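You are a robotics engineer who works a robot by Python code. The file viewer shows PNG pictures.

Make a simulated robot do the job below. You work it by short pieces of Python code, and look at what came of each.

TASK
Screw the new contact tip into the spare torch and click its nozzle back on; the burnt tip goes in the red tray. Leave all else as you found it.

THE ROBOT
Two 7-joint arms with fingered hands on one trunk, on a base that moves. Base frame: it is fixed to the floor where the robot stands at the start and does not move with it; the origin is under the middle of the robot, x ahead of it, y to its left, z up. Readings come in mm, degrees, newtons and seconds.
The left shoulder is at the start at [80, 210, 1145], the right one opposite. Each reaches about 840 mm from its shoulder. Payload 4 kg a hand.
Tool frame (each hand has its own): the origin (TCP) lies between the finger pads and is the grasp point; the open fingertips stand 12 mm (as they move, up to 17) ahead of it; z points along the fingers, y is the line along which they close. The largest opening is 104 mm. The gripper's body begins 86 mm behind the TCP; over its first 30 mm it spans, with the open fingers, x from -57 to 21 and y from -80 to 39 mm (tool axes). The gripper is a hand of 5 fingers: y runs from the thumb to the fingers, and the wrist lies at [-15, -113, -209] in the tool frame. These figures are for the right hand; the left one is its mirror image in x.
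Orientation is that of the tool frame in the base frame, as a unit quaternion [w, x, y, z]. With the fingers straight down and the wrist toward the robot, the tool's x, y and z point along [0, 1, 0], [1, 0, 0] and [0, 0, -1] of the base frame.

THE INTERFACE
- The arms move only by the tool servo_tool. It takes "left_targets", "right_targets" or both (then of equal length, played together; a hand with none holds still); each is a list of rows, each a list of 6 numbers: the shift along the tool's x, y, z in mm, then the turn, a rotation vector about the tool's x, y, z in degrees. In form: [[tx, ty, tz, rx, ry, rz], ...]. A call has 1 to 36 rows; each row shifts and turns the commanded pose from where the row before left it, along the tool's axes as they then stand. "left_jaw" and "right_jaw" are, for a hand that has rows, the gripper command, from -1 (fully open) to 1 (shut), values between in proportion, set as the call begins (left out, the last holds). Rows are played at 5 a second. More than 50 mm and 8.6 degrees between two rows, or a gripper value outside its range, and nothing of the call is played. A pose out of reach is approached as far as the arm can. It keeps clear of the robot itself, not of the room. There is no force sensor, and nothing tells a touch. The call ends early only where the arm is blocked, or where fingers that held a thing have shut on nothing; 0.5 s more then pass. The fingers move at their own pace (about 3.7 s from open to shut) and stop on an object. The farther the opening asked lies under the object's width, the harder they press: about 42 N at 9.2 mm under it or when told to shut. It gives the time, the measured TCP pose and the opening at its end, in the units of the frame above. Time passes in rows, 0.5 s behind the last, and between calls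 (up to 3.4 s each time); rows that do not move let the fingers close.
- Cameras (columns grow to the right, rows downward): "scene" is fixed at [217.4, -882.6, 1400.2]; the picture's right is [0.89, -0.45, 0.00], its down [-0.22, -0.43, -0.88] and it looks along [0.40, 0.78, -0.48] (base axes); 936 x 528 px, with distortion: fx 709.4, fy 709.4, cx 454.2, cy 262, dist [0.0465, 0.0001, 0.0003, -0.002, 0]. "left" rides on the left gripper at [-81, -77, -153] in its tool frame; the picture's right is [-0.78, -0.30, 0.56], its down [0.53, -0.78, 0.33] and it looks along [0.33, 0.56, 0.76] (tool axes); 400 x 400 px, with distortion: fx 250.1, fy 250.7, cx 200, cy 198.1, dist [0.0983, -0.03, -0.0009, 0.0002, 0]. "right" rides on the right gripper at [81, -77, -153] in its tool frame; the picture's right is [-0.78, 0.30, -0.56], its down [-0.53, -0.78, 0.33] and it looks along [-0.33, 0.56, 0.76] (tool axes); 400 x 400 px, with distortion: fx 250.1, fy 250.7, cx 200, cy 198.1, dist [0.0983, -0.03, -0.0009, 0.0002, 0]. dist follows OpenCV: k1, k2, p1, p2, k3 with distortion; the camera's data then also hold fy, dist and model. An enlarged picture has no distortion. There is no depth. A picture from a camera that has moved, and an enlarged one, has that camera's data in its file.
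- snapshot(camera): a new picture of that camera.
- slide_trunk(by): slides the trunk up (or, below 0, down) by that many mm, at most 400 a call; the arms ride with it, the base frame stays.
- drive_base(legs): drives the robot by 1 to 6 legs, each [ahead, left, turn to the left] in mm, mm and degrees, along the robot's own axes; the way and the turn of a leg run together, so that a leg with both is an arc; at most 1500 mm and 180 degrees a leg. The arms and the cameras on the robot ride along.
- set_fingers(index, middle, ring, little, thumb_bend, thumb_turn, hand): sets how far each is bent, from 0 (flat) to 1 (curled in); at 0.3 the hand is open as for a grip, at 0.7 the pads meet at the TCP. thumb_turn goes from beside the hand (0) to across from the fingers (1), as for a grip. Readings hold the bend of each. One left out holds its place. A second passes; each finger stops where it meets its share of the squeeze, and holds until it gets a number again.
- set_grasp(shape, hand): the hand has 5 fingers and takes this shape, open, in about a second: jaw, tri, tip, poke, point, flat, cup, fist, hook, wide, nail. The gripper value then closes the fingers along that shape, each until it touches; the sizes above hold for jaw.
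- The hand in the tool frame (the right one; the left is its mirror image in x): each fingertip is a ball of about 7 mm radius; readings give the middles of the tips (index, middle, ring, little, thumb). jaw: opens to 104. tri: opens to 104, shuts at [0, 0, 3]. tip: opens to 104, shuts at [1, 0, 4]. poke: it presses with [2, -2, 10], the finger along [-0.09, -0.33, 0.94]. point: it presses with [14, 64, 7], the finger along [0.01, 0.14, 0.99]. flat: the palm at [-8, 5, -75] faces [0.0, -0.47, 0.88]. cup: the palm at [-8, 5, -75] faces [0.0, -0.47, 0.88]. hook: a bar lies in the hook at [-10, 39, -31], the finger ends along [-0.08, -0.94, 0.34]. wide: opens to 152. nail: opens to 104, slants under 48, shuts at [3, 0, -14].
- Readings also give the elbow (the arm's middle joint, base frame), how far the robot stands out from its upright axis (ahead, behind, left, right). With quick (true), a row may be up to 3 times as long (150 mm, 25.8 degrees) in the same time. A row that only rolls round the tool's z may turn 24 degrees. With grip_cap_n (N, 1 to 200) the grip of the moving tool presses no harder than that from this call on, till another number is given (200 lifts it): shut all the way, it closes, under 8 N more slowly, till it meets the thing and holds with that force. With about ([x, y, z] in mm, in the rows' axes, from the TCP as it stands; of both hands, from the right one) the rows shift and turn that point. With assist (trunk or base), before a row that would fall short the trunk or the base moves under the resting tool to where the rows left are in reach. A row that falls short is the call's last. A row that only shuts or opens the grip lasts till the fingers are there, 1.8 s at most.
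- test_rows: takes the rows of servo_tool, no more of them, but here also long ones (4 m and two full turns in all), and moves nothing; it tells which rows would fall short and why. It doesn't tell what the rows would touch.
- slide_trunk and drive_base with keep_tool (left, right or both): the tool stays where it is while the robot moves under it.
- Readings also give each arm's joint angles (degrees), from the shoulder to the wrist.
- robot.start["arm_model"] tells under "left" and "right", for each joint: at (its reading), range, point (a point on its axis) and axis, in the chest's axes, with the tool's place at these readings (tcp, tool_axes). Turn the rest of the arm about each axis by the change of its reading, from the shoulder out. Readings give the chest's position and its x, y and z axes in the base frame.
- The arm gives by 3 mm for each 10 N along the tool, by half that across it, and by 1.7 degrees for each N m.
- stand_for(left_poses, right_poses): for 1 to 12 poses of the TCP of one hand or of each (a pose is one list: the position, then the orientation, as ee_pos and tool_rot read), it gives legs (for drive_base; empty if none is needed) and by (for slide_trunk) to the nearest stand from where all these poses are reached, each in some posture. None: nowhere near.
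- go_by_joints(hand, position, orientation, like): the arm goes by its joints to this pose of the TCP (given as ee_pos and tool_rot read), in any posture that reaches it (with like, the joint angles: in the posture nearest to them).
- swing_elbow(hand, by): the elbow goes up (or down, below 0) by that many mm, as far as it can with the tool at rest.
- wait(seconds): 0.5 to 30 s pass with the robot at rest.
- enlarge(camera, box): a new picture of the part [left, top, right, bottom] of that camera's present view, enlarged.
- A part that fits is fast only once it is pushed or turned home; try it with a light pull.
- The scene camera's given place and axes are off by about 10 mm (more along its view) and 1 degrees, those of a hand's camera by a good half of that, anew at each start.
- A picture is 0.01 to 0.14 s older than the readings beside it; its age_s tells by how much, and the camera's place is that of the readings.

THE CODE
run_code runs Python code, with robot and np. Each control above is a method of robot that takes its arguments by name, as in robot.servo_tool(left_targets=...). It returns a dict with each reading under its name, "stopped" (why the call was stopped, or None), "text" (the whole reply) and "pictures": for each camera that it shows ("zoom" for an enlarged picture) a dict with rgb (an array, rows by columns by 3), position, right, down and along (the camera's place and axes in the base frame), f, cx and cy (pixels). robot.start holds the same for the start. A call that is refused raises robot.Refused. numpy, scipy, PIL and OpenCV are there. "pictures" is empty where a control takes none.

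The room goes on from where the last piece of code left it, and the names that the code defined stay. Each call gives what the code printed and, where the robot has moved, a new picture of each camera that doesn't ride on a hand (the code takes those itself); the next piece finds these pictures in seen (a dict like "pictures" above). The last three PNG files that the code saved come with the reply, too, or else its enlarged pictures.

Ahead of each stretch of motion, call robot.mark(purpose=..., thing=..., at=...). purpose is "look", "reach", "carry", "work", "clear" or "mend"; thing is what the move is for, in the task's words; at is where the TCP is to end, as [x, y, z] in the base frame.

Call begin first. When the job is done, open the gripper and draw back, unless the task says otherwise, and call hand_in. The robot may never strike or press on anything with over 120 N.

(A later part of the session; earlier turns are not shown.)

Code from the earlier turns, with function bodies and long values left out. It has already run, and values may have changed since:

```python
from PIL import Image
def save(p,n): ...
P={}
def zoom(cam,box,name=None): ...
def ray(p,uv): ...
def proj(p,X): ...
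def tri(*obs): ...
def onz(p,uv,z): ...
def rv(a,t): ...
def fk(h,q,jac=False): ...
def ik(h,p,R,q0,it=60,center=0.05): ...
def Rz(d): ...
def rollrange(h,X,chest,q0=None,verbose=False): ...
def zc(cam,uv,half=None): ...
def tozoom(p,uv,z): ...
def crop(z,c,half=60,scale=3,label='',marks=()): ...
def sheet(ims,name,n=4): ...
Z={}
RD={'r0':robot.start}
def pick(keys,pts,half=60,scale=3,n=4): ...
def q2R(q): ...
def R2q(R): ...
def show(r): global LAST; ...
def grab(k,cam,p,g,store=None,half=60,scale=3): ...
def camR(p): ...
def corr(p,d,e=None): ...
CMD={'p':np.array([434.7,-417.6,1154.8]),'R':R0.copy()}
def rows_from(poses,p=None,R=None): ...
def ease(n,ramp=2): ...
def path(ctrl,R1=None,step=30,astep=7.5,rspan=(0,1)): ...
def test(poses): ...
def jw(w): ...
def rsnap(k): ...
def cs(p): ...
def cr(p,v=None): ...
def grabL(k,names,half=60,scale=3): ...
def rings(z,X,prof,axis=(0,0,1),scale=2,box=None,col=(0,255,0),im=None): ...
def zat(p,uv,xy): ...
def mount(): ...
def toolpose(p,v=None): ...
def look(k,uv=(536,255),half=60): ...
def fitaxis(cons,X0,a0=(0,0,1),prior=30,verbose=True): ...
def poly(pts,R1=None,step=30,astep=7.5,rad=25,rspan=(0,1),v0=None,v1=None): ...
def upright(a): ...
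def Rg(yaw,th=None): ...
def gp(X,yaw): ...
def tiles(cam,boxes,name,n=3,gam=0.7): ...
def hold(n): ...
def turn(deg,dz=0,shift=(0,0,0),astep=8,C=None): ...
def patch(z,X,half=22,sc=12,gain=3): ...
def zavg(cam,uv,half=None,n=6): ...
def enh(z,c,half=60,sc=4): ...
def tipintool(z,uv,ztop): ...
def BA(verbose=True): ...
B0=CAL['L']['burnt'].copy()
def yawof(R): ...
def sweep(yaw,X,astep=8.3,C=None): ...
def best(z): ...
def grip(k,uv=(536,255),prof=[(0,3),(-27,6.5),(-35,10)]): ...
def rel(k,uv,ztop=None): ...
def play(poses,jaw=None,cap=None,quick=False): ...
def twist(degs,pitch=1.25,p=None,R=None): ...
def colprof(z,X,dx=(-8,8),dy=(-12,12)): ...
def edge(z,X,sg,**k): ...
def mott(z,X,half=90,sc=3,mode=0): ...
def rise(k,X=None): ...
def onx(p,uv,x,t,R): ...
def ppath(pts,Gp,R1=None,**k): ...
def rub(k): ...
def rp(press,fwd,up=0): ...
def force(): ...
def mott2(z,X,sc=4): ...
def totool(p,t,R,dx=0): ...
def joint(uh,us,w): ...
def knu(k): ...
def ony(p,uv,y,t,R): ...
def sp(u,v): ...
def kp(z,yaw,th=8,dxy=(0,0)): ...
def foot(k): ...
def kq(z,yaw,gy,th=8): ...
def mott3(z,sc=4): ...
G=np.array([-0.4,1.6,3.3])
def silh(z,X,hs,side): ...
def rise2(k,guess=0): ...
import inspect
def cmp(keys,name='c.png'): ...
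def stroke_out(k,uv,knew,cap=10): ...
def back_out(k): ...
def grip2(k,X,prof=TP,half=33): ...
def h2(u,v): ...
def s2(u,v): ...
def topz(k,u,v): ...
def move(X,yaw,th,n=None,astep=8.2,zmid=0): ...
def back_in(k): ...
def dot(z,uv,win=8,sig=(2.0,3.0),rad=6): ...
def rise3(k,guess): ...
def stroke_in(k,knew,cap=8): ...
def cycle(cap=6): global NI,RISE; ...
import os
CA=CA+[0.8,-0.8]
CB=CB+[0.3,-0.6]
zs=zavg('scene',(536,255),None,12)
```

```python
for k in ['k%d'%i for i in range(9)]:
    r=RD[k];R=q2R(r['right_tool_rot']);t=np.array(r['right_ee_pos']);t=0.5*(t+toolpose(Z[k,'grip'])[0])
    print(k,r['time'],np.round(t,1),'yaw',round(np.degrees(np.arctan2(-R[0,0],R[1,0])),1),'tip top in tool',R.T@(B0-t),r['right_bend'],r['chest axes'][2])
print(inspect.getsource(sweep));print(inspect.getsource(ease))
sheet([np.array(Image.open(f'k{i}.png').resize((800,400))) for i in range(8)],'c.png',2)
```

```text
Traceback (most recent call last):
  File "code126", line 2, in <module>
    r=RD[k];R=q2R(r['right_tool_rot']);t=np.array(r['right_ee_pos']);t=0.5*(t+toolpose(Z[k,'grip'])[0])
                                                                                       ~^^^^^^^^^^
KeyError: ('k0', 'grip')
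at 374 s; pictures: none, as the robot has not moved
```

```python
for k in ['k%d'%i for i in range(9)]:
    if k not in RD: continue
    r=RD[k];R=q2R(r['right_tool_rot']);t=np.array(r['right_ee_pos'])
    if k in P:t=0.5*(t+toolpose(P[k])[0])
    print(k,r['time'],np.round(t,1),'yaw',round(np.degrees(np.arctan2(-R[0,0],R[1,0])),1),'tip top in tool',R.T@(B0-t),r['right_bend'],r['chest axes'][2])
fs=[f'k{i}.png' for i in range(9) if os.path.exists(f'k{i}.png')];print(fs)
sheet([np.array(Image.open(f).resize((800,400))) for f in fs],'c.png',2)
```

```text
k0 82.9 [ 564.9 -337.4 1069. ] yaw -12.1 tip top in tool [10.38 16.47 15.15] [0.16, 0.14, 0.16, 0.21, 0.72, 0.06] [0.0025, -0.0016, 1.0]
k1 85.7 [ 575.4 -333.8 1088.6] yaw 0.2 tip top in tool [ 1.49 12.02 28.22] [0.69, 0.64, 0.7, 0.67, 0.34, 0.1] [0.0028, -0.0016, 1.0]
k2 87.7 [ 575.4 -333.8 1088.6] yaw 0.2 tip top in tool [ 1.54 11.96 28.23] [0.85, 0.83, 0.83, 0.84, 0.34, 0.1] [0.0027, -0.0016, 1.0]
k3 88.2 [ 575.4 -333.8 1088.6] yaw 0.2 tip top in tool [ 1.55 11.96 28.23] [0.86, 0.84, 0.84, 0.85, 0.34, 0.1] [0.0027, -0.0016, 1.0]
k4 92.2 [ 597.3 -318.1 1052.1] yaw -120.2 tip top in tool [ -1.45  13.3  -13.6 ] [0.93, 0.93, 0.95, 0.95, 0.34, 0.1] [0.0032, -0.0013, 1.0]
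k5 94.7 [ 585.8 -323.5 1028.3] yaw -64.3 tip top in tool [ -1.81   4.95 -32.89] [0.94, 0.94, 0.95, 0.95, 0.34, 0.1] [-0.0011, 0.0006, 1.0]
k6 97.3 [ 575.4 -334.7 1024.4] yaw 16.0 tip top in tool [ -1.03   7.79 -37.24] [0.93, 0.97, 0.95, 0.95, 0.34, 0.1] [0.0016, -0.0007, 1.0]
k7 100.0 [ 591.1 -342.9 1022.2] yaw 112.3 tip top in tool [ -1.07   5.89 -39.37] [0.94, 0.98, 0.95, 0.95, 0.34, 0.1] [-0.002, 0.0014, 1.0]
k8 102.4 [ 592.6 -342.8 1041.8] yaw 112.0 tip top in tool [  0.85   9.01 -20.09] [0.94, 0.98, 0.95, 0.95, 0.34, 0.1] [0.0031, -0.0016, 1.0]
['k4.png', 'k5.png', 'k6.png', 'k7.png', 'k8.png']
at 374 s; pictures: c.png
```

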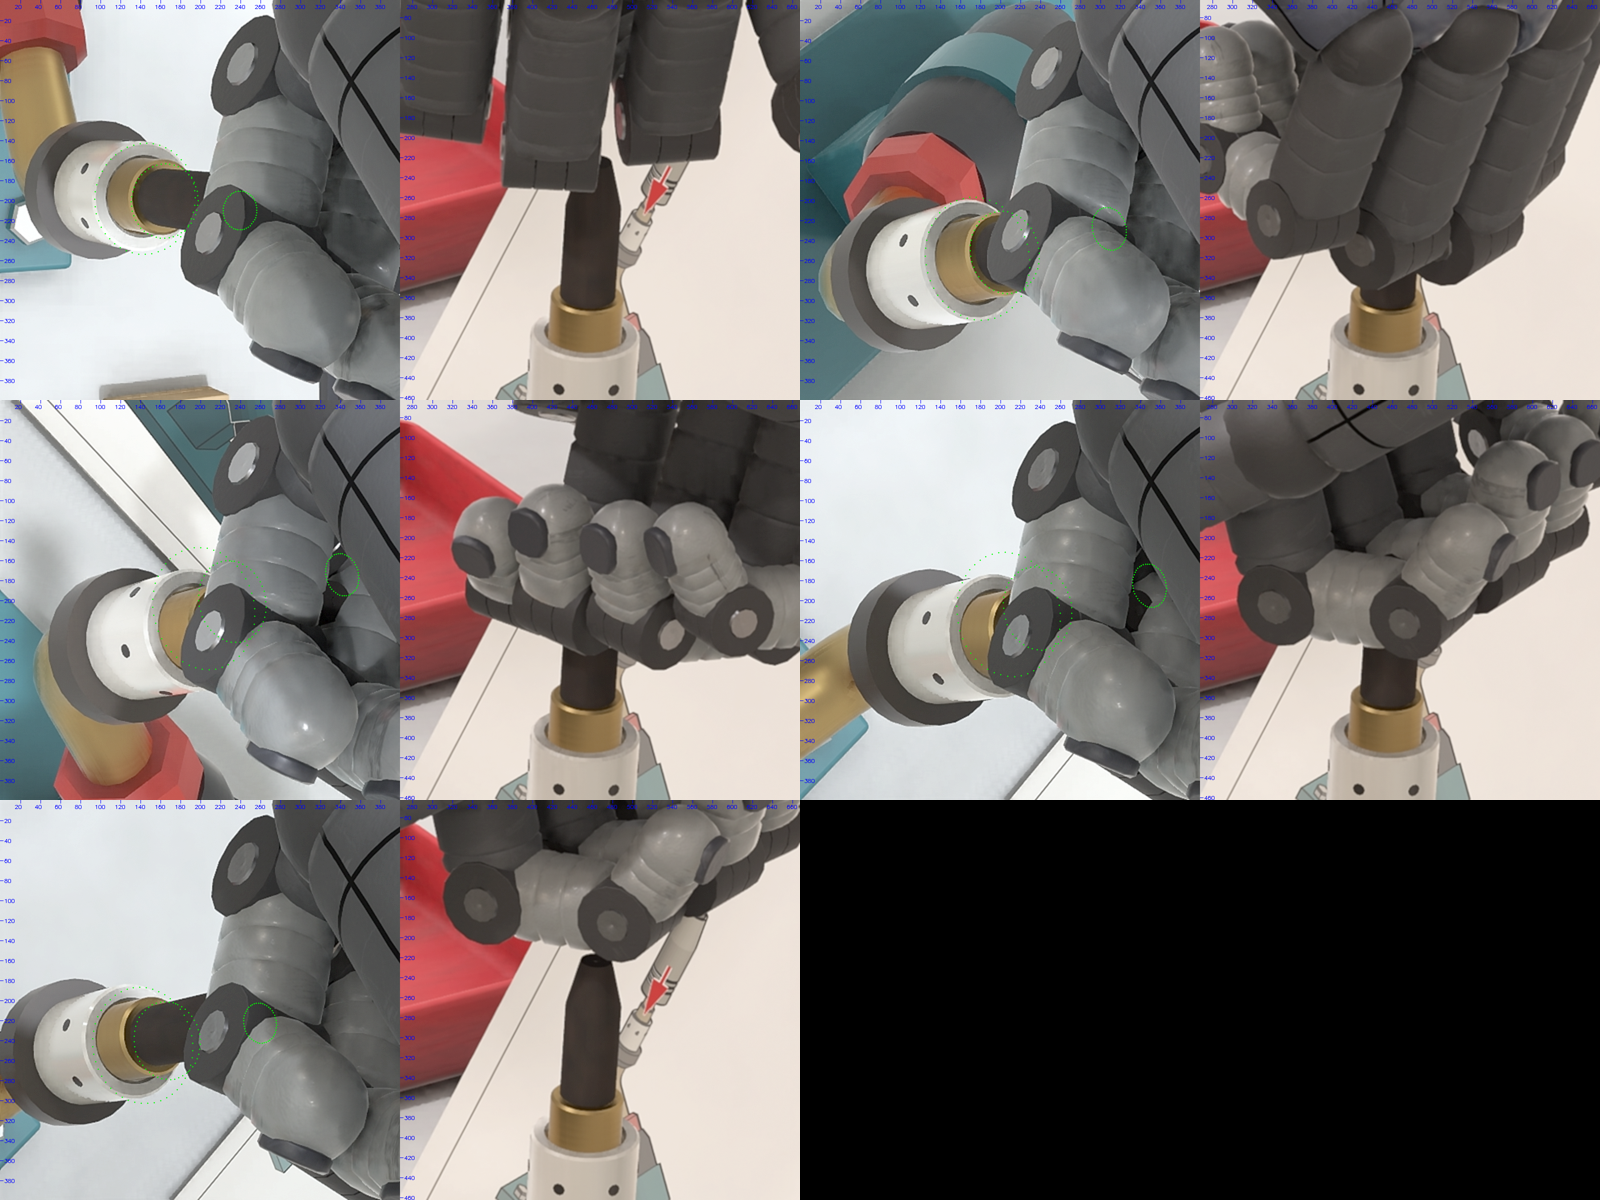

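```python
pe,Re=kq(1112,105,9)
ps=move(pe+Re@G,105,8);print(len(ps));test(ps)
robot.mark(purpose='reach',thing='new contact tip',at=kq(1060,105,9)[0].tolist())
r=robot.set_fingers(index=.93,middle=.94,ring=.95,little=.95,thumb_bend=.34,thumb_turn=.1,hand='right');show(r)
play(ps);knu('m0')
```

```text
26
every row is in reach
right fingertips at the last pose, as now bent (base frame): [[576.0, -330.0, 1074.0], [593.0, -326.0, 1074.0], [613.0, -338.0, 1138.0], [624.0, -335.0, 1144.0], [596.0, -365.0, 1081.0]]
t 375.7 stopped None pos [587.9, -333.1, 1087.0] yaw -94.9 z [-0.008, -0.092, -0.996] w 37.5
 tips [[5.7, -0.2, -3.0], [-10.3, 0.9, -4.8], [-23.5, -14.3, -55.6], [-35.4, -12.8, -60.8], [13.2, -51.1, 3.2]] bend [0.74, 0.74, 0.95, 0.96, 0.35, 0.92]
 q [27.2, 99.2, -103.6, 59.3, 69.5, -106.9, 121.6] elbow [332.9, -366.4, 1326.3] chest [3.7, -2.6, 1274.6]
t 381.4 stopped None pos [588.1, -345.2, 1081.8] yaw 105.0 z [0.035, -0.13, -0.991] w 65.5
 tips [[4.6, -16.0, -38.7], [-8.6, -12.4, -47.8], [-24.2, -13.4, -53.8], [-34.9, -12.8, -60.0], [75.7, -49.0, -24.0]] bend [0.9, 0.94, 0.95, 0.95, 0.35, 0.48]
 q [31.3, 91.7, -82.0, 20.8, 110.4, -106.1, -111.0] elbow [326.0, -381.4, 1280.7] chest [3.7, -3.0, 1274.2]
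 G at [ 588.08 -343.18 1078.38] cmd G [ 590.07 -344.19 1077.58] rot [ 0.24  0.11 -0.06] chest [0.0032, -0.0014, 1.0]
at 381 s; pictures: scene, m0.png
```

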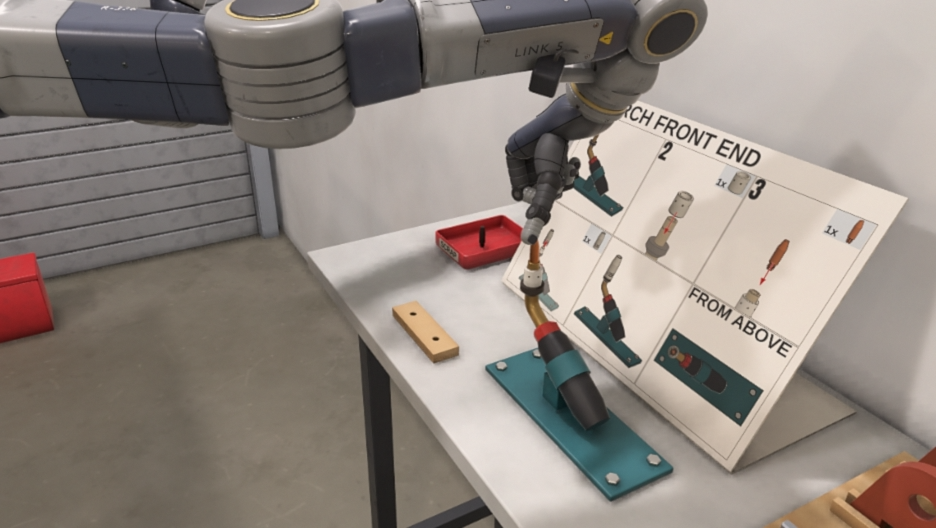

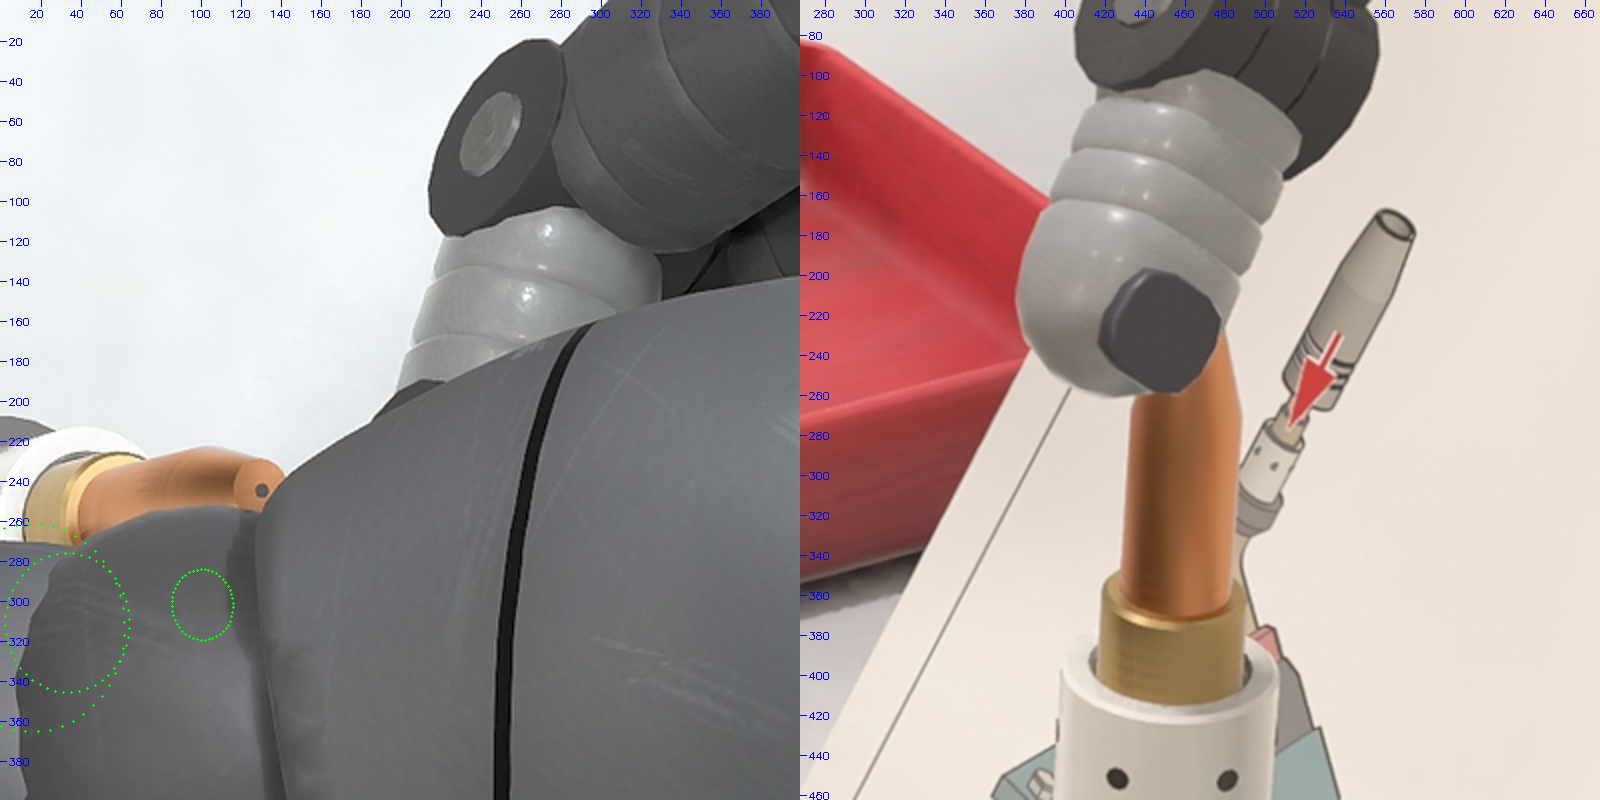

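```python
CMD['p']=CMD['p']+np.array([-1.8,0.8,0.8])
play([kq(z,105,9) for z in (1108,1103,1098,1093,1088,1084,1081,1079)]);knu('m1')
def tt(k):
    r=RD[k];R=q2R(r['right_tool_rot']);t=0.5*(np.array(r['right_ee_pos'])+toolpose(P[k])[0]);print('tip top in tool',R.T@(B0-t))
tt('m1')
```

```text
t 383.5 stopped None pos [592.0, -346.7, 1047.4] yaw 104.9 z [0.035, -0.132, -0.991] w 76.3
 tips [[5.1, -14.1, -44.6], [-8.6, -12.4, -47.8], [-24.2, -13.4, -53.8], [-34.2, -13.1, -59.3], [91.2, -42.3, -39.7]] bend [0.93, 0.94, 0.95, 0.95, 0.33, 0.31]
 q [30.5, 88.5, -81.9, 19.3, 108.5, -103.5, -113.1] elbow [329.0, -381.2, 1263.9] chest [3.8, -3.0, 1274.2]
 G at [ 591.88 -344.36 1044.17] cmd G [ 590.07 -344.19 1044.58] rot [ 0.26  0.06 -0.17] chest [0.0033, -0.0014, 1.0]
tip top in tool [  0.73  12.17 -14.55]
at 383 s; pictures: scene, m1.png
```

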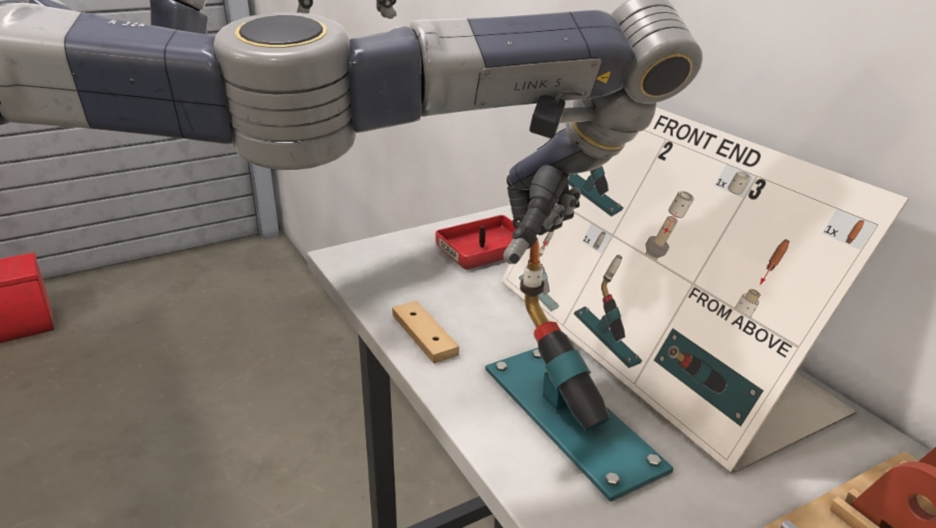

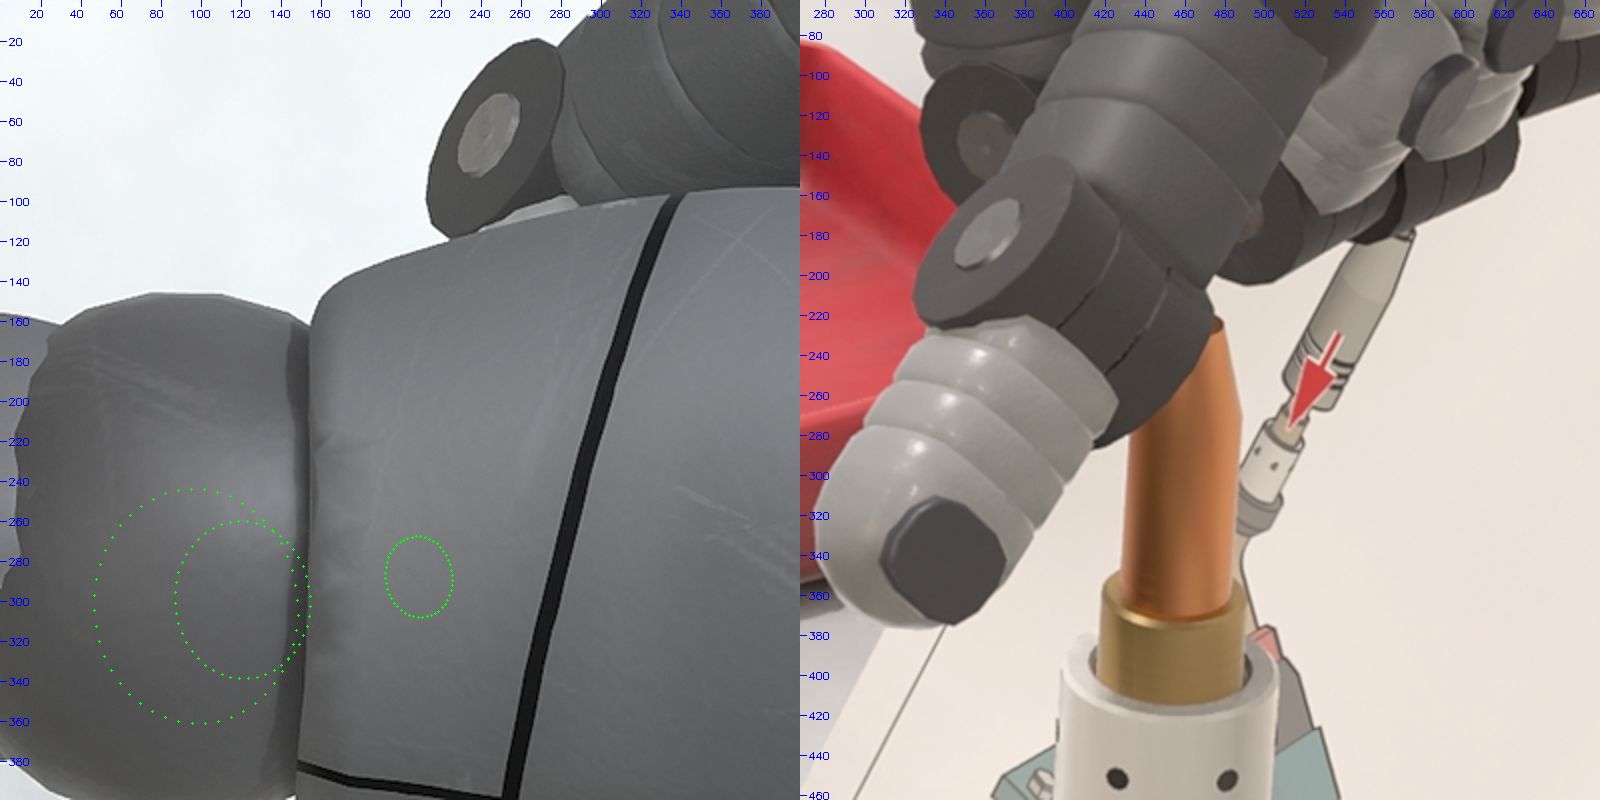

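```python
CMD['p']=CMD['p']+np.array([1.4,0.1,0])
play([kq(z,105,9) for z in np.linspace(1079,1076,10)]);knu('m2');tt('m2')
```

```text
t 385.6 stopped None pos [590.2, -345.8, 1044.8] yaw 104.9 z [0.035, -0.132, -0.991] w 88.2
 tips [[5.1, -14.1, -44.6], [-8.6, -12.4, -47.8], [-23.1, -15.5, -52.0], [-31.4, -11.1, -60.4], [105.2, -30.8, -64.8]] bend [0.93, 0.94, 0.94, 0.96, 0.33, 0.1]
 q [31.0, 88.0, -81.8, 20.0, 108.3, -103.2, -112.9] elbow [328.3, -382.3, 1262.6] chest [3.6, -1.9, 1275.3]
 G at [ 590.57 -344.1  1041.12] cmd G [ 590.07 -344.19 1041.58] rot [ 0.22  0.12 -0.06] chest [0.0032, -0.0015, 1.0]
tip top in tool [ -0.47  11.16 -17.49]
at 386 s; pictures: scene, m2.png
```

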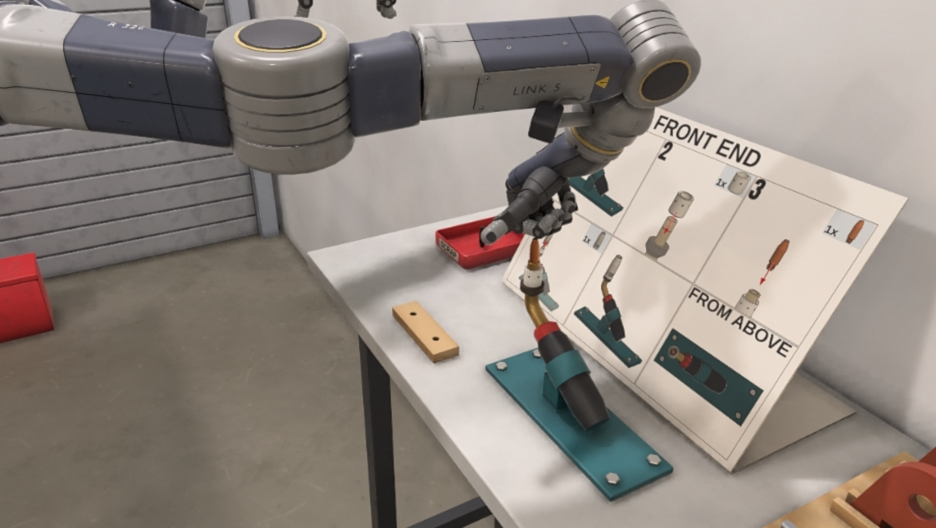

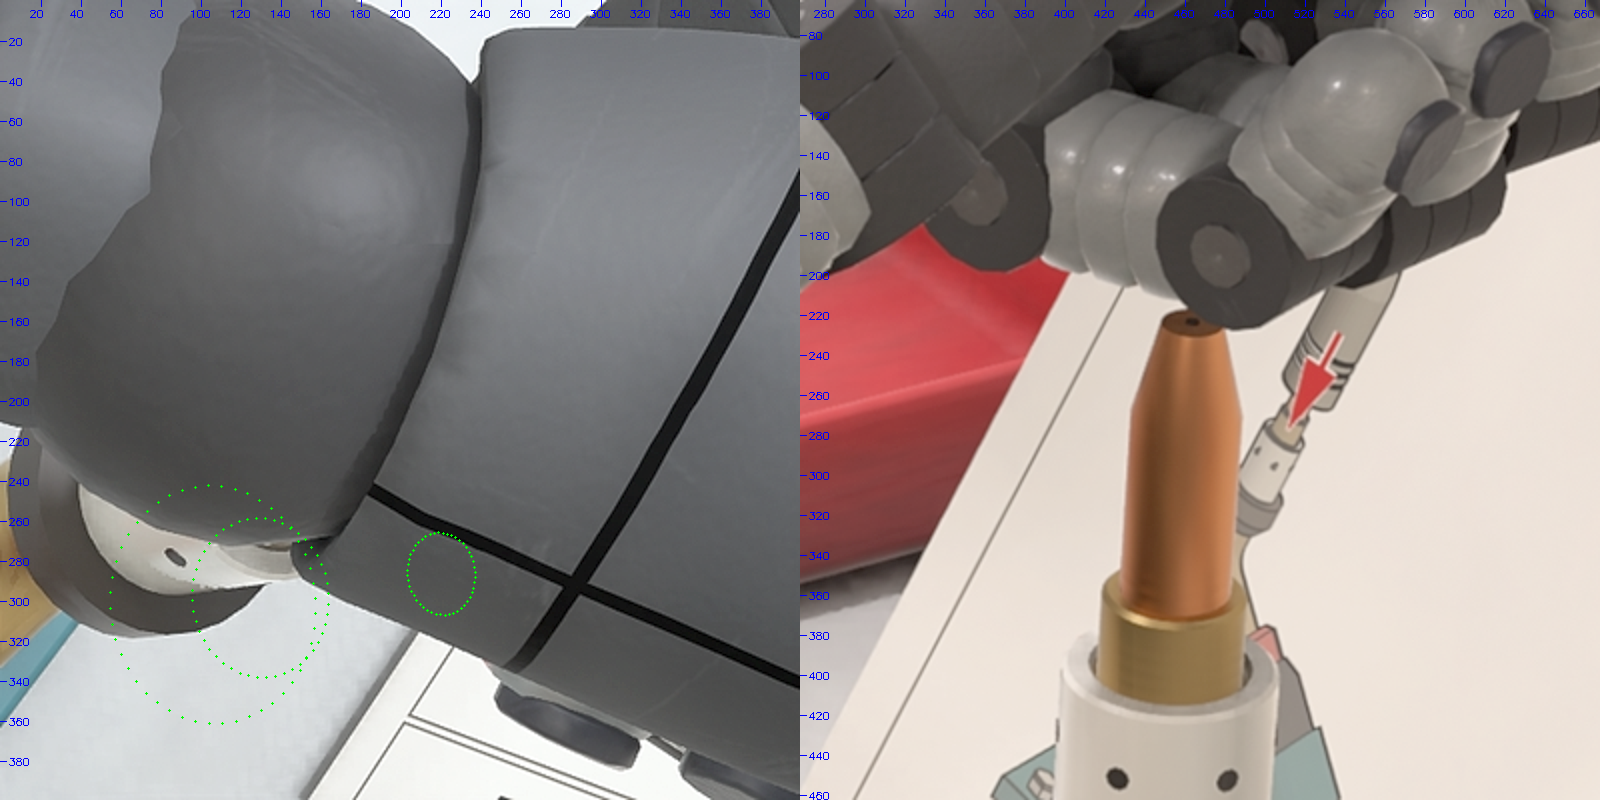

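```python
for k in ['k3','k4','k5','k6','k7','k8','m1','m2']: print(k,RD[k]['right_fingertips'],RD[k]['right_bend'])
knu('m2');
Image.fromarray(np.hstack([(255*(crop(Z['s',k],(468,200),200,2)/255.)**.7).astype(np.uint8) for k in ('k8','m2')])).save('c.png')
```

```text
k3 [[3.9, -17.1, -29.5], [-10.9, -16.1, -23.7], [-22.6, -20.8, -26.5], [-37.3, -19.4, -35.9], [40.4, 56.3, -47.6]] [0.86, 0.84, 0.84, 0.85, 0.34, 0.1]
k4 [[4.0, -14.6, -44.7], [-8.9, -13.3, -45.4], [-23.7, -14.9, -53.9], [-36.9, -14.0, -59.3], [40.4, 56.3, -47.6]] [0.93, 0.93, 0.95, 0.95, 0.34, 0.1]
k5 [[5.6, -13.8, -48.0], [-9.5, -12.5, -47.9], [-22.9, -13.9, -53.9], [-36.9, -14.0, -59.3], [40.4, 56.3, -47.6]] [0.94, 0.94, 0.95, 0.95, 0.34, 0.1]
k6 [[5.0, -14.0, -45.2], [-9.2, -14.0, -51.9], [-22.9, -13.9, -53.9], [-36.9, -14.0, -59.3], [40.4, 56.3, -47.6]] [0.93, 0.97, 0.95, 0.95, 0.34, 0.1]
k7 [[5.0, -13.6, -48.9], [-8.8, -14.2, -55.0], [-22.9, -13.9, -53.9], [-36.9, -14.0, -59.3], [40.4, 56.3, -47.6]] [0.94, 0.98, 0.95, 0.95, 0.34, 0.1]
k8 [[4.3, -12.6, -45.9], [-8.6, -14.3, -54.4], [-22.9, -13.9, -53.9], [-36.9, -14.0, -59.3], [40.4, 56.3, -47.6]] [0.94, 0.98, 0.95, 0.95, 0.34, 0.1]
m1 [[5.1, -14.1, -44.6], [-8.6, -12.4, -47.8], [-24.2, -13.4, -53.8], [-34.2, -13.1, -59.3], [91.2, -42.3, -39.7]] [0.93, 0.94, 0.95, 0.95, 0.33, 0.31]
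m2 [[5.1, -14.1, -44.6], [-8.6, -12.4, -47.8], [-23.1, -15.5, -52.0], [-31.4, -11.1, -60.4], [105.2, -30.8, -64.8]] [0.93, 0.94, 0.94, 0.96, 0.33, 0.1]
 G at [ 590.57 -344.1  1041.12] cmd G [ 590.07 -344.19 1041.58] rot [ 0.22  0.12 -0.06] chest [0.0032, -0.0015, 1.0]
at 386 s; pictures: m2.png, c.png
```

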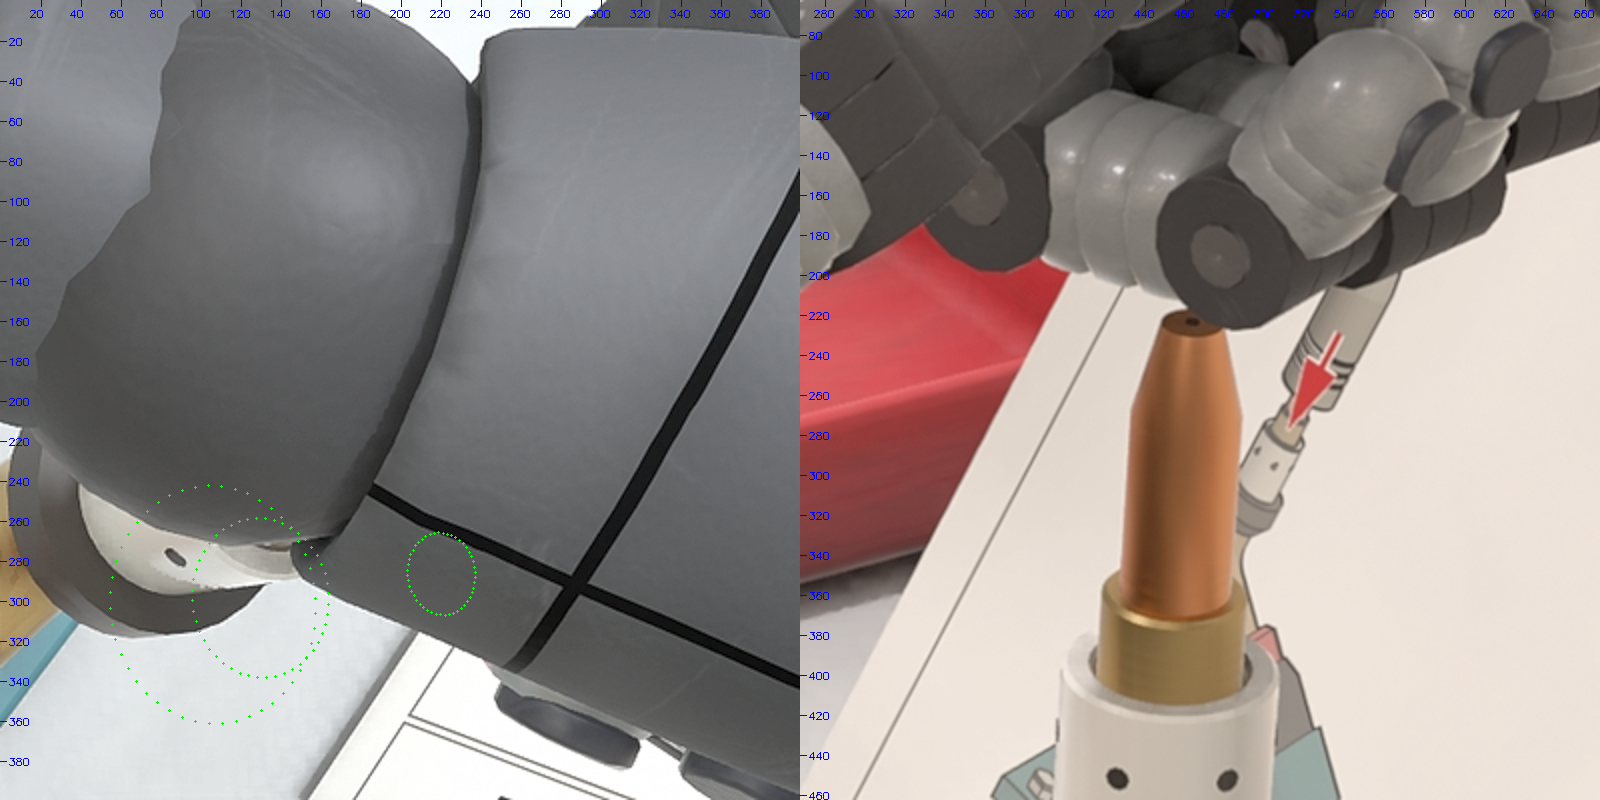

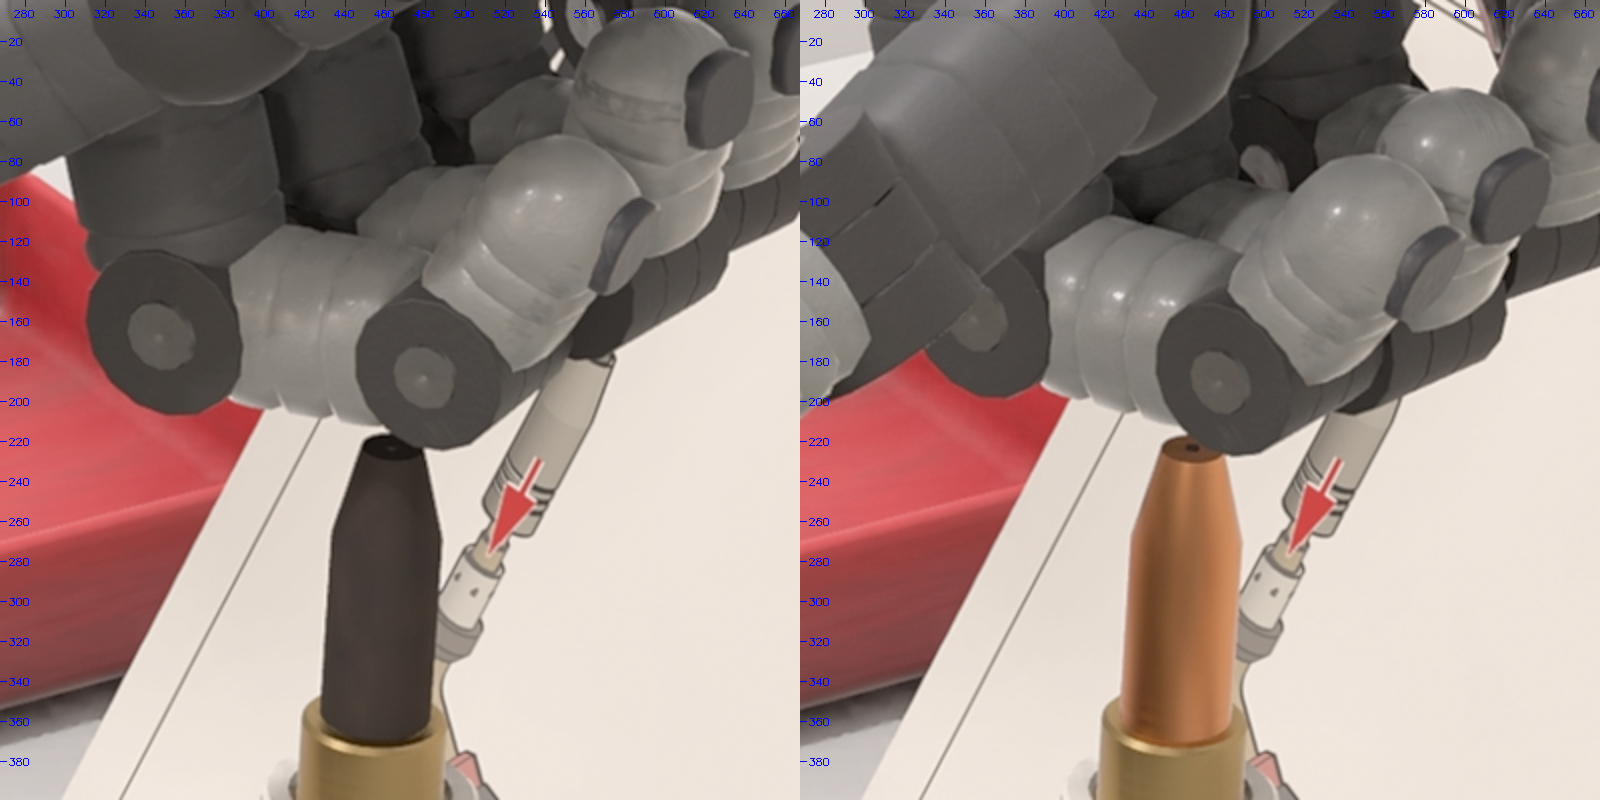

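```python
ps=[kq(z,y,g) for z,y,g in [(1070,105,9),(1064,105,9),(1058,103,9),(1053,98,9),(1049,90,9),(1046,82,9),(1044,74,9),(1043,66,9),(1043,58,9),(1043,50,9)]]
test(ps)
robot.mark(purpose='work',thing='new contact tip',at=kq(1053,-60,9)[0].tolist())
play(ps);knu('m3');tt('m3')
```

```text
every row is in reach
right fingertips at the last pose, as now bent (base frame): [[569.0, -346.0, 1058.0], [580.0, -354.0, 1060.0], [590.0, -364.0, 1065.0], [600.0, -365.0, 1072.0], [483.0, -292.0, 1080.0]]
t 388.1 stopped None pos [580.1, -341.9, 1024.7] yaw 50.1 z [-0.061, -0.099, -0.993] w 87.4
 tips [[5.5, -17.1, -48.7], [-10.2, -11.8, -47.9], [-23.1, -15.5, -52.0], [-31.4, -11.1, -60.4], [104.9, -30.1, -65.1]] bend [0.95, 0.94, 0.94, 0.96, 0.33, 0.1]
 q [54.3, 84.0, -86.3, 60.2, 104.7, -68.7, -49.1] elbow [236.1, -467.9, 1243.9] chest [0.6, -1.2, 1274.3]
 G at [ 580.8  -340.93 1021.33] cmd G [ 579.09 -341.2  1008.58] rot [ 0.33 -1.48  0.22] chest [-0.0002, -0.0001, 1.0]
tip top in tool [ -0.57   8.01 -36.78]
at 388 s; pictures: scene, m3.png
```

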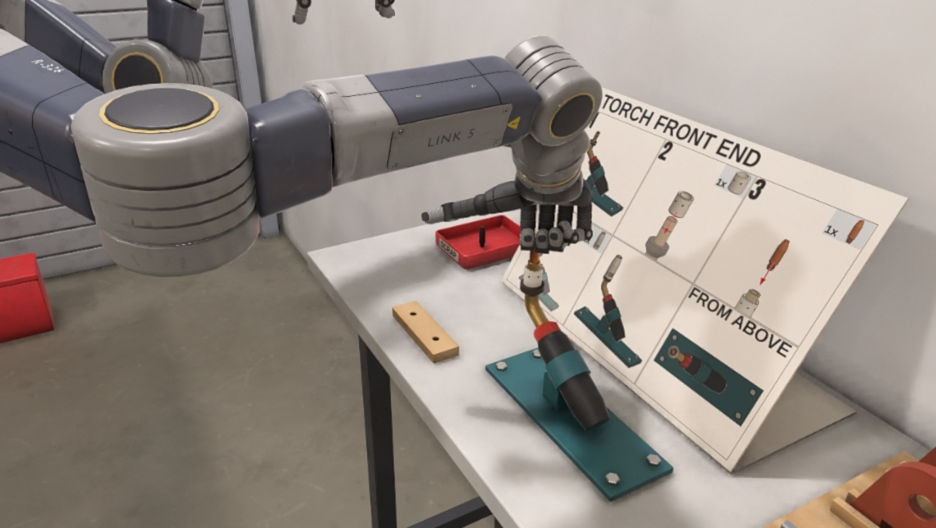

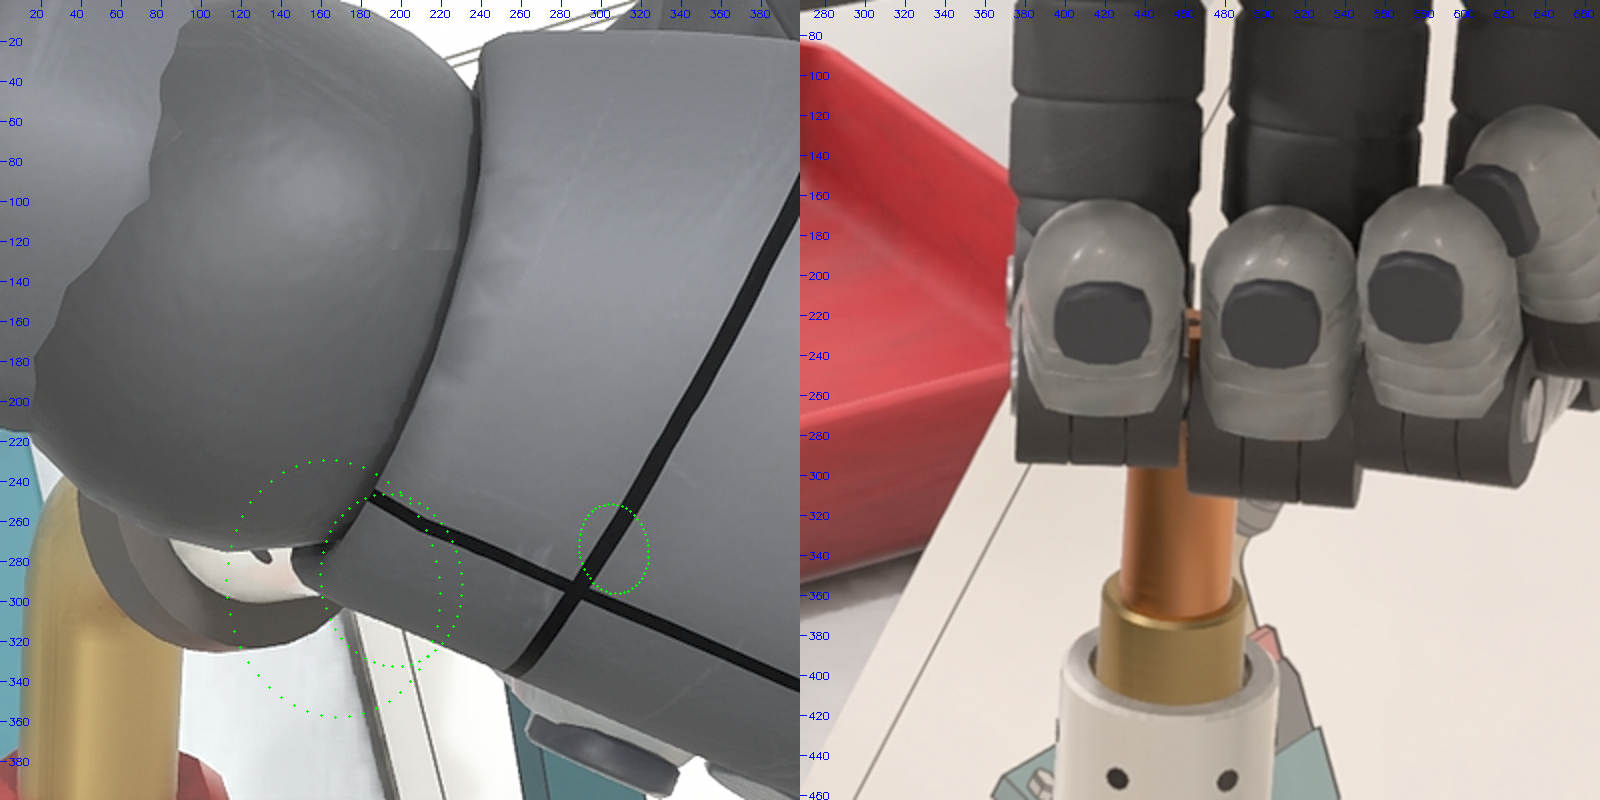

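```python
def edge1(k,cols,r0,r1,ch=lambda a:a[...,2].astype(float)):
    a=ch(Z['s',k]['rgb'])[r0:r1,cols[0]:cols[1]].mean(1);g=np.abs(np.diff(a));i=g.argmax();w=g[max(i-2,0):i+3];return round(r0+.5+np.sum(np.arange(max(i-2,0),max(i-2,0)+len(w))*w)/w.sum(),2),np.round(a).astype(int).tolist()
Z['s','m3b']=zavg('scene',(536,245),None,10)
for k in ['m2','m3','m3b','k8']: print(k,edge1(k,(463,467),211,222),edge1(k,(463,467),220,229,lambda a:a[...,0].astype(float))[1])
ims=[(255*(crop(Z['s',k],(456,365),45,5)/255.)**.7).astype(np.uint8) for k in ['k4','m2','m3b']]
Image.fromarray(np.hstack(ims)).save('c.png')
```

```text
m2 (np.float64(219.83), [37, 37, 38, 37, 37, 36, 35, 32, 31, 32, 29]) [63, 59, 40, 28, 28, 40, 64, 72, 72]
m3 (np.float64(217.64), [118, 120, 122, 123, 125, 125, 106, 71, 50, 55, 56]) [127, 116, 76, 48, 42, 52, 100, 125, 125]
m3b (np.float64(217.63), [118, 120, 121, 122, 125, 125, 106, 71, 50, 55, 56]) [126, 116, 76, 48, 41, 52, 100, 124, 124]
k8 (np.float64(216.74), [38, 39, 38, 38, 42, 38, 24, 11, 7, 8, 8]) [12, 12, 12, 17, 22, 16, 11, 12, 12]
at 388 s; pictures: c.png
```

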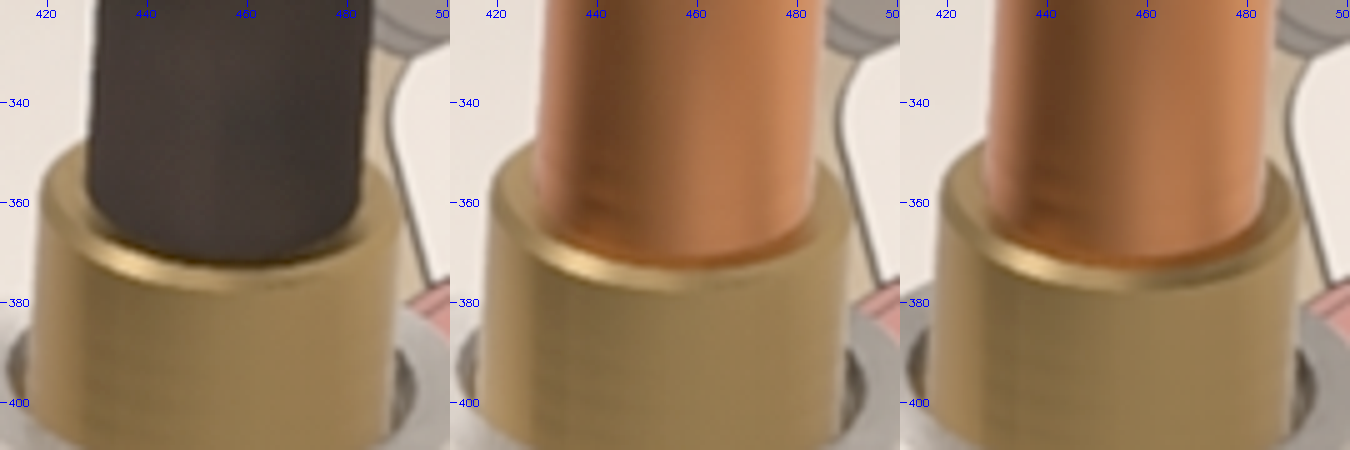

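```python
ps=[kq(1042,y,9) for y in list(np.arange(45,-50,-8))+[-48]]
test(ps);play(ps);knu('m4');tt('m4')
```

```text
every row is in reach
right fingertips at the last pose, as now bent (base frame): [[576.0, -312.0, 1061.0], [568.0, -325.0, 1059.0], [557.0, -332.0, 1063.0], [554.0, -341.0, 1071.0], [643.0, -237.0, 1078.0]]
t 391.2 stopped None pos [581.2, -324.6, 1021.7] yaw -47.6 z [-0.077, 0.088, -0.993] w 86.6
 tips [[4.5, -19.2, -54.7], [-8.1, -8.8, -48.0], [-23.1, -15.5, -52.0], [-31.4, -11.1, -60.4], [104.9, -30.1, -65.1]] bend [0.98, 0.94, 0.94, 0.96, 0.33, 0.1]
 q [46.2, 95.1, -103.0, 79.5, 66.6, -74.5, 87.0] elbow [270.0, -440.7, 1306.9] chest [0.3, -0.7, 1275.3]
 G at [ 580.82 -324.83 1018.24] cmd G [ 579.65 -322.61 1007.58] rot [-0.92 -0.97  0.27] chest [0.0001, 0.0, 1.0]
tip top in tool [ -0.34   6.53 -39.73]
at 391 s; pictures: scene, m4.png
```

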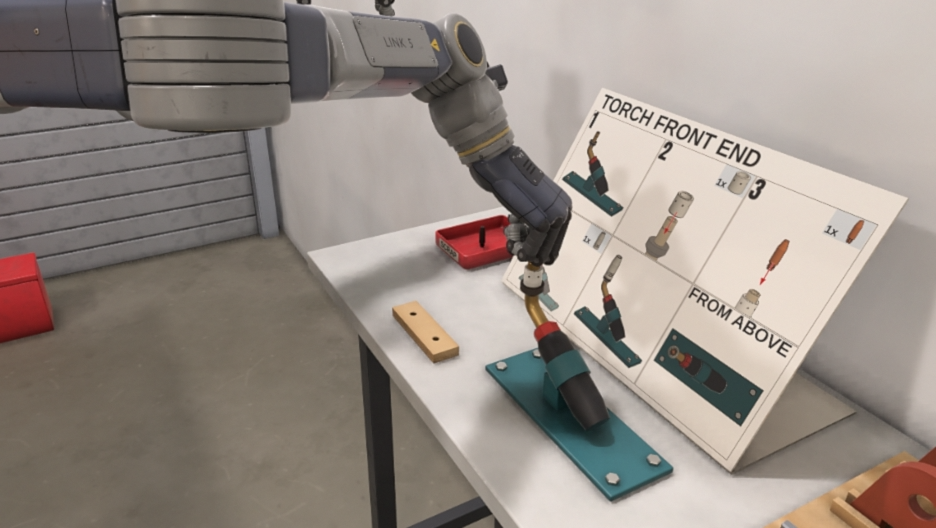

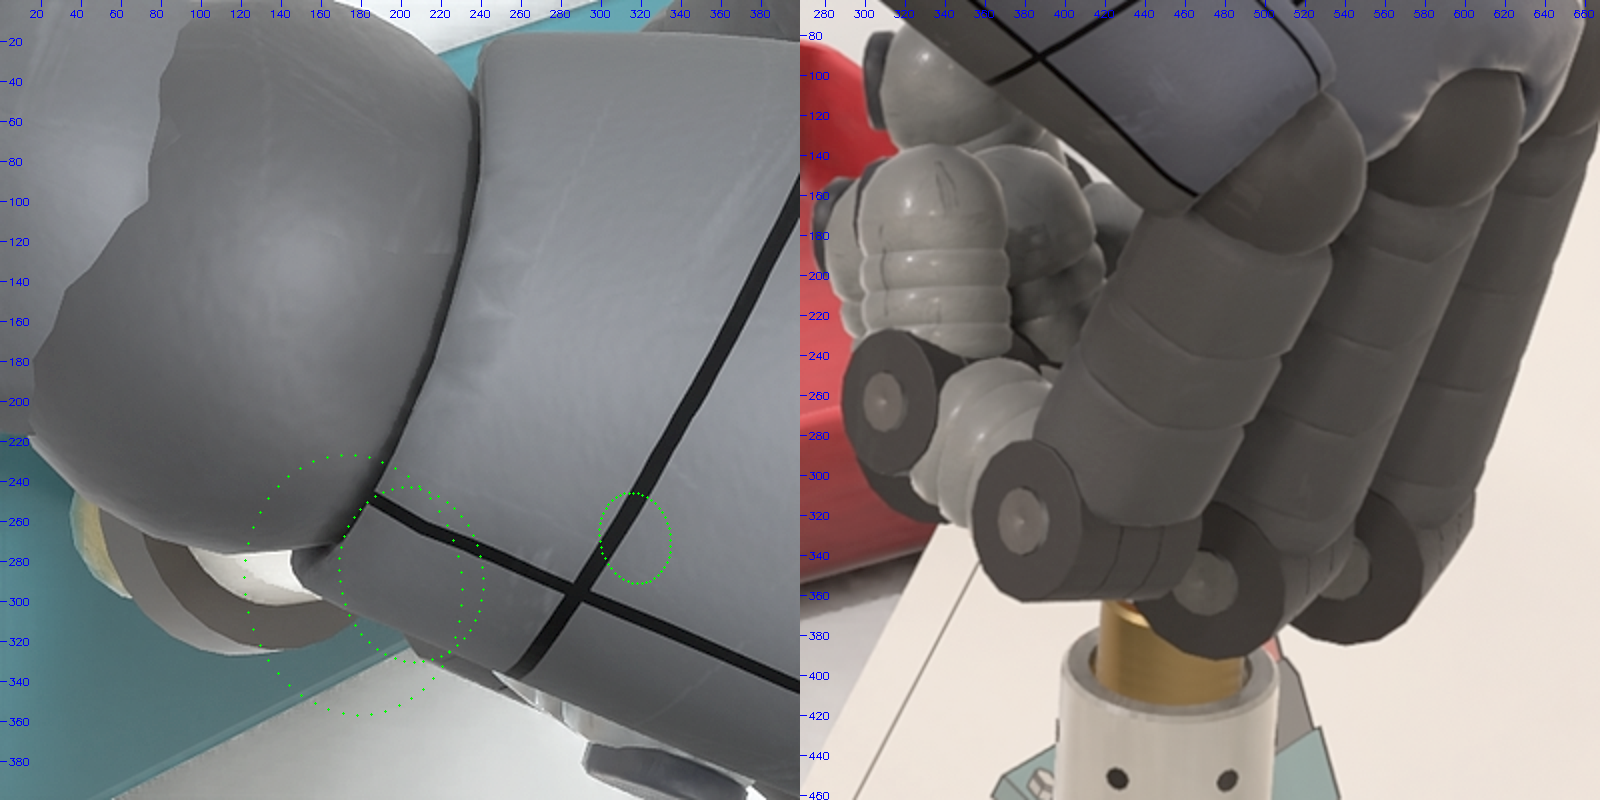

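```python
ps=[kq(1042,y,8.5) for y in [-53,-61,-69,-77,-85,-93,-98]]
play(ps);knu('m5');tt('m5')
if not LAST['stopped']:
    robot.mark(purpose='clear',thing='new contact tip',at=kq(1115,-98,8.5)[0].tolist())
    play([kq(z,-98,8.5) for z in (1047,1052,1056,1060,1064,1069,1076,1086,1098,1109,1115)]);knu('m6')
    Z['s','m6b']=zavg('scene',(536,255),None,12);rise3('m6b',0);cmp(['burnt','i18b','m6b'])
```

```text
t 393.1 stopped None pos [590.0, -319.6, 1019.3] yaw -97.5 z [0.014, 0.123, -0.992] w 88.0
 tips [[1.5, -19.1, -55.9], [-8.3, -6.7, -48.2], [-23.1, -15.5, -52.0], [-31.4, -11.1, -60.4], [104.9, -30.1, -65.1]] bend [0.99, 0.94, 0.94, 0.96, 0.33, 0.1]
 q [30.4, 92.1, -101.7, 57.2, 73.3, -98.0, 123.4] elbow [326.7, -380.7, 1289.4] chest [1.6, 0.3, 1274.9]
 G at [ 588.81 -320.48 1016.55] cmd G [ 589.7  -320.53 1007.51] rot [-0.91  0.06  0.48] chest [0.0009, 0.0003, 1.0]
tip top in tool [ -0.29   7.85 -41.68]
t 395.7 stopped None pos [588.7, -322.8, 1081.7] yaw -97.5 z [0.017, 0.137, -0.99] w 88.0
 tips [[6.1, -13.5, -45.4], [-7.8, -7.2, -47.2], [-23.1, -15.5, -52.0], [-31.4, -11.1, -60.4], [104.9, -30.1, -65.1]] bend [0.93, 0.93, 0.94, 0.96, 0.33, 0.1]
 q [31.3, 98.9, -98.5, 58.2, 77.2, -103.3, 121.1] elbow [321.9, -381.7, 1325.1] chest [2.3, -1.6, 1274.8]
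 G at [ 588.53 -322.23 1077.91] cmd G [ 589.7  -320.53 1080.51] rot [-0.18  0.07  0.31] chest [0.003, -0.0013, 1.0]
m6b bore at [463.8 164.2] rise 0.1 side -0.06
at 396 s; pictures: scene, m5.png, m6.png, c.png
```

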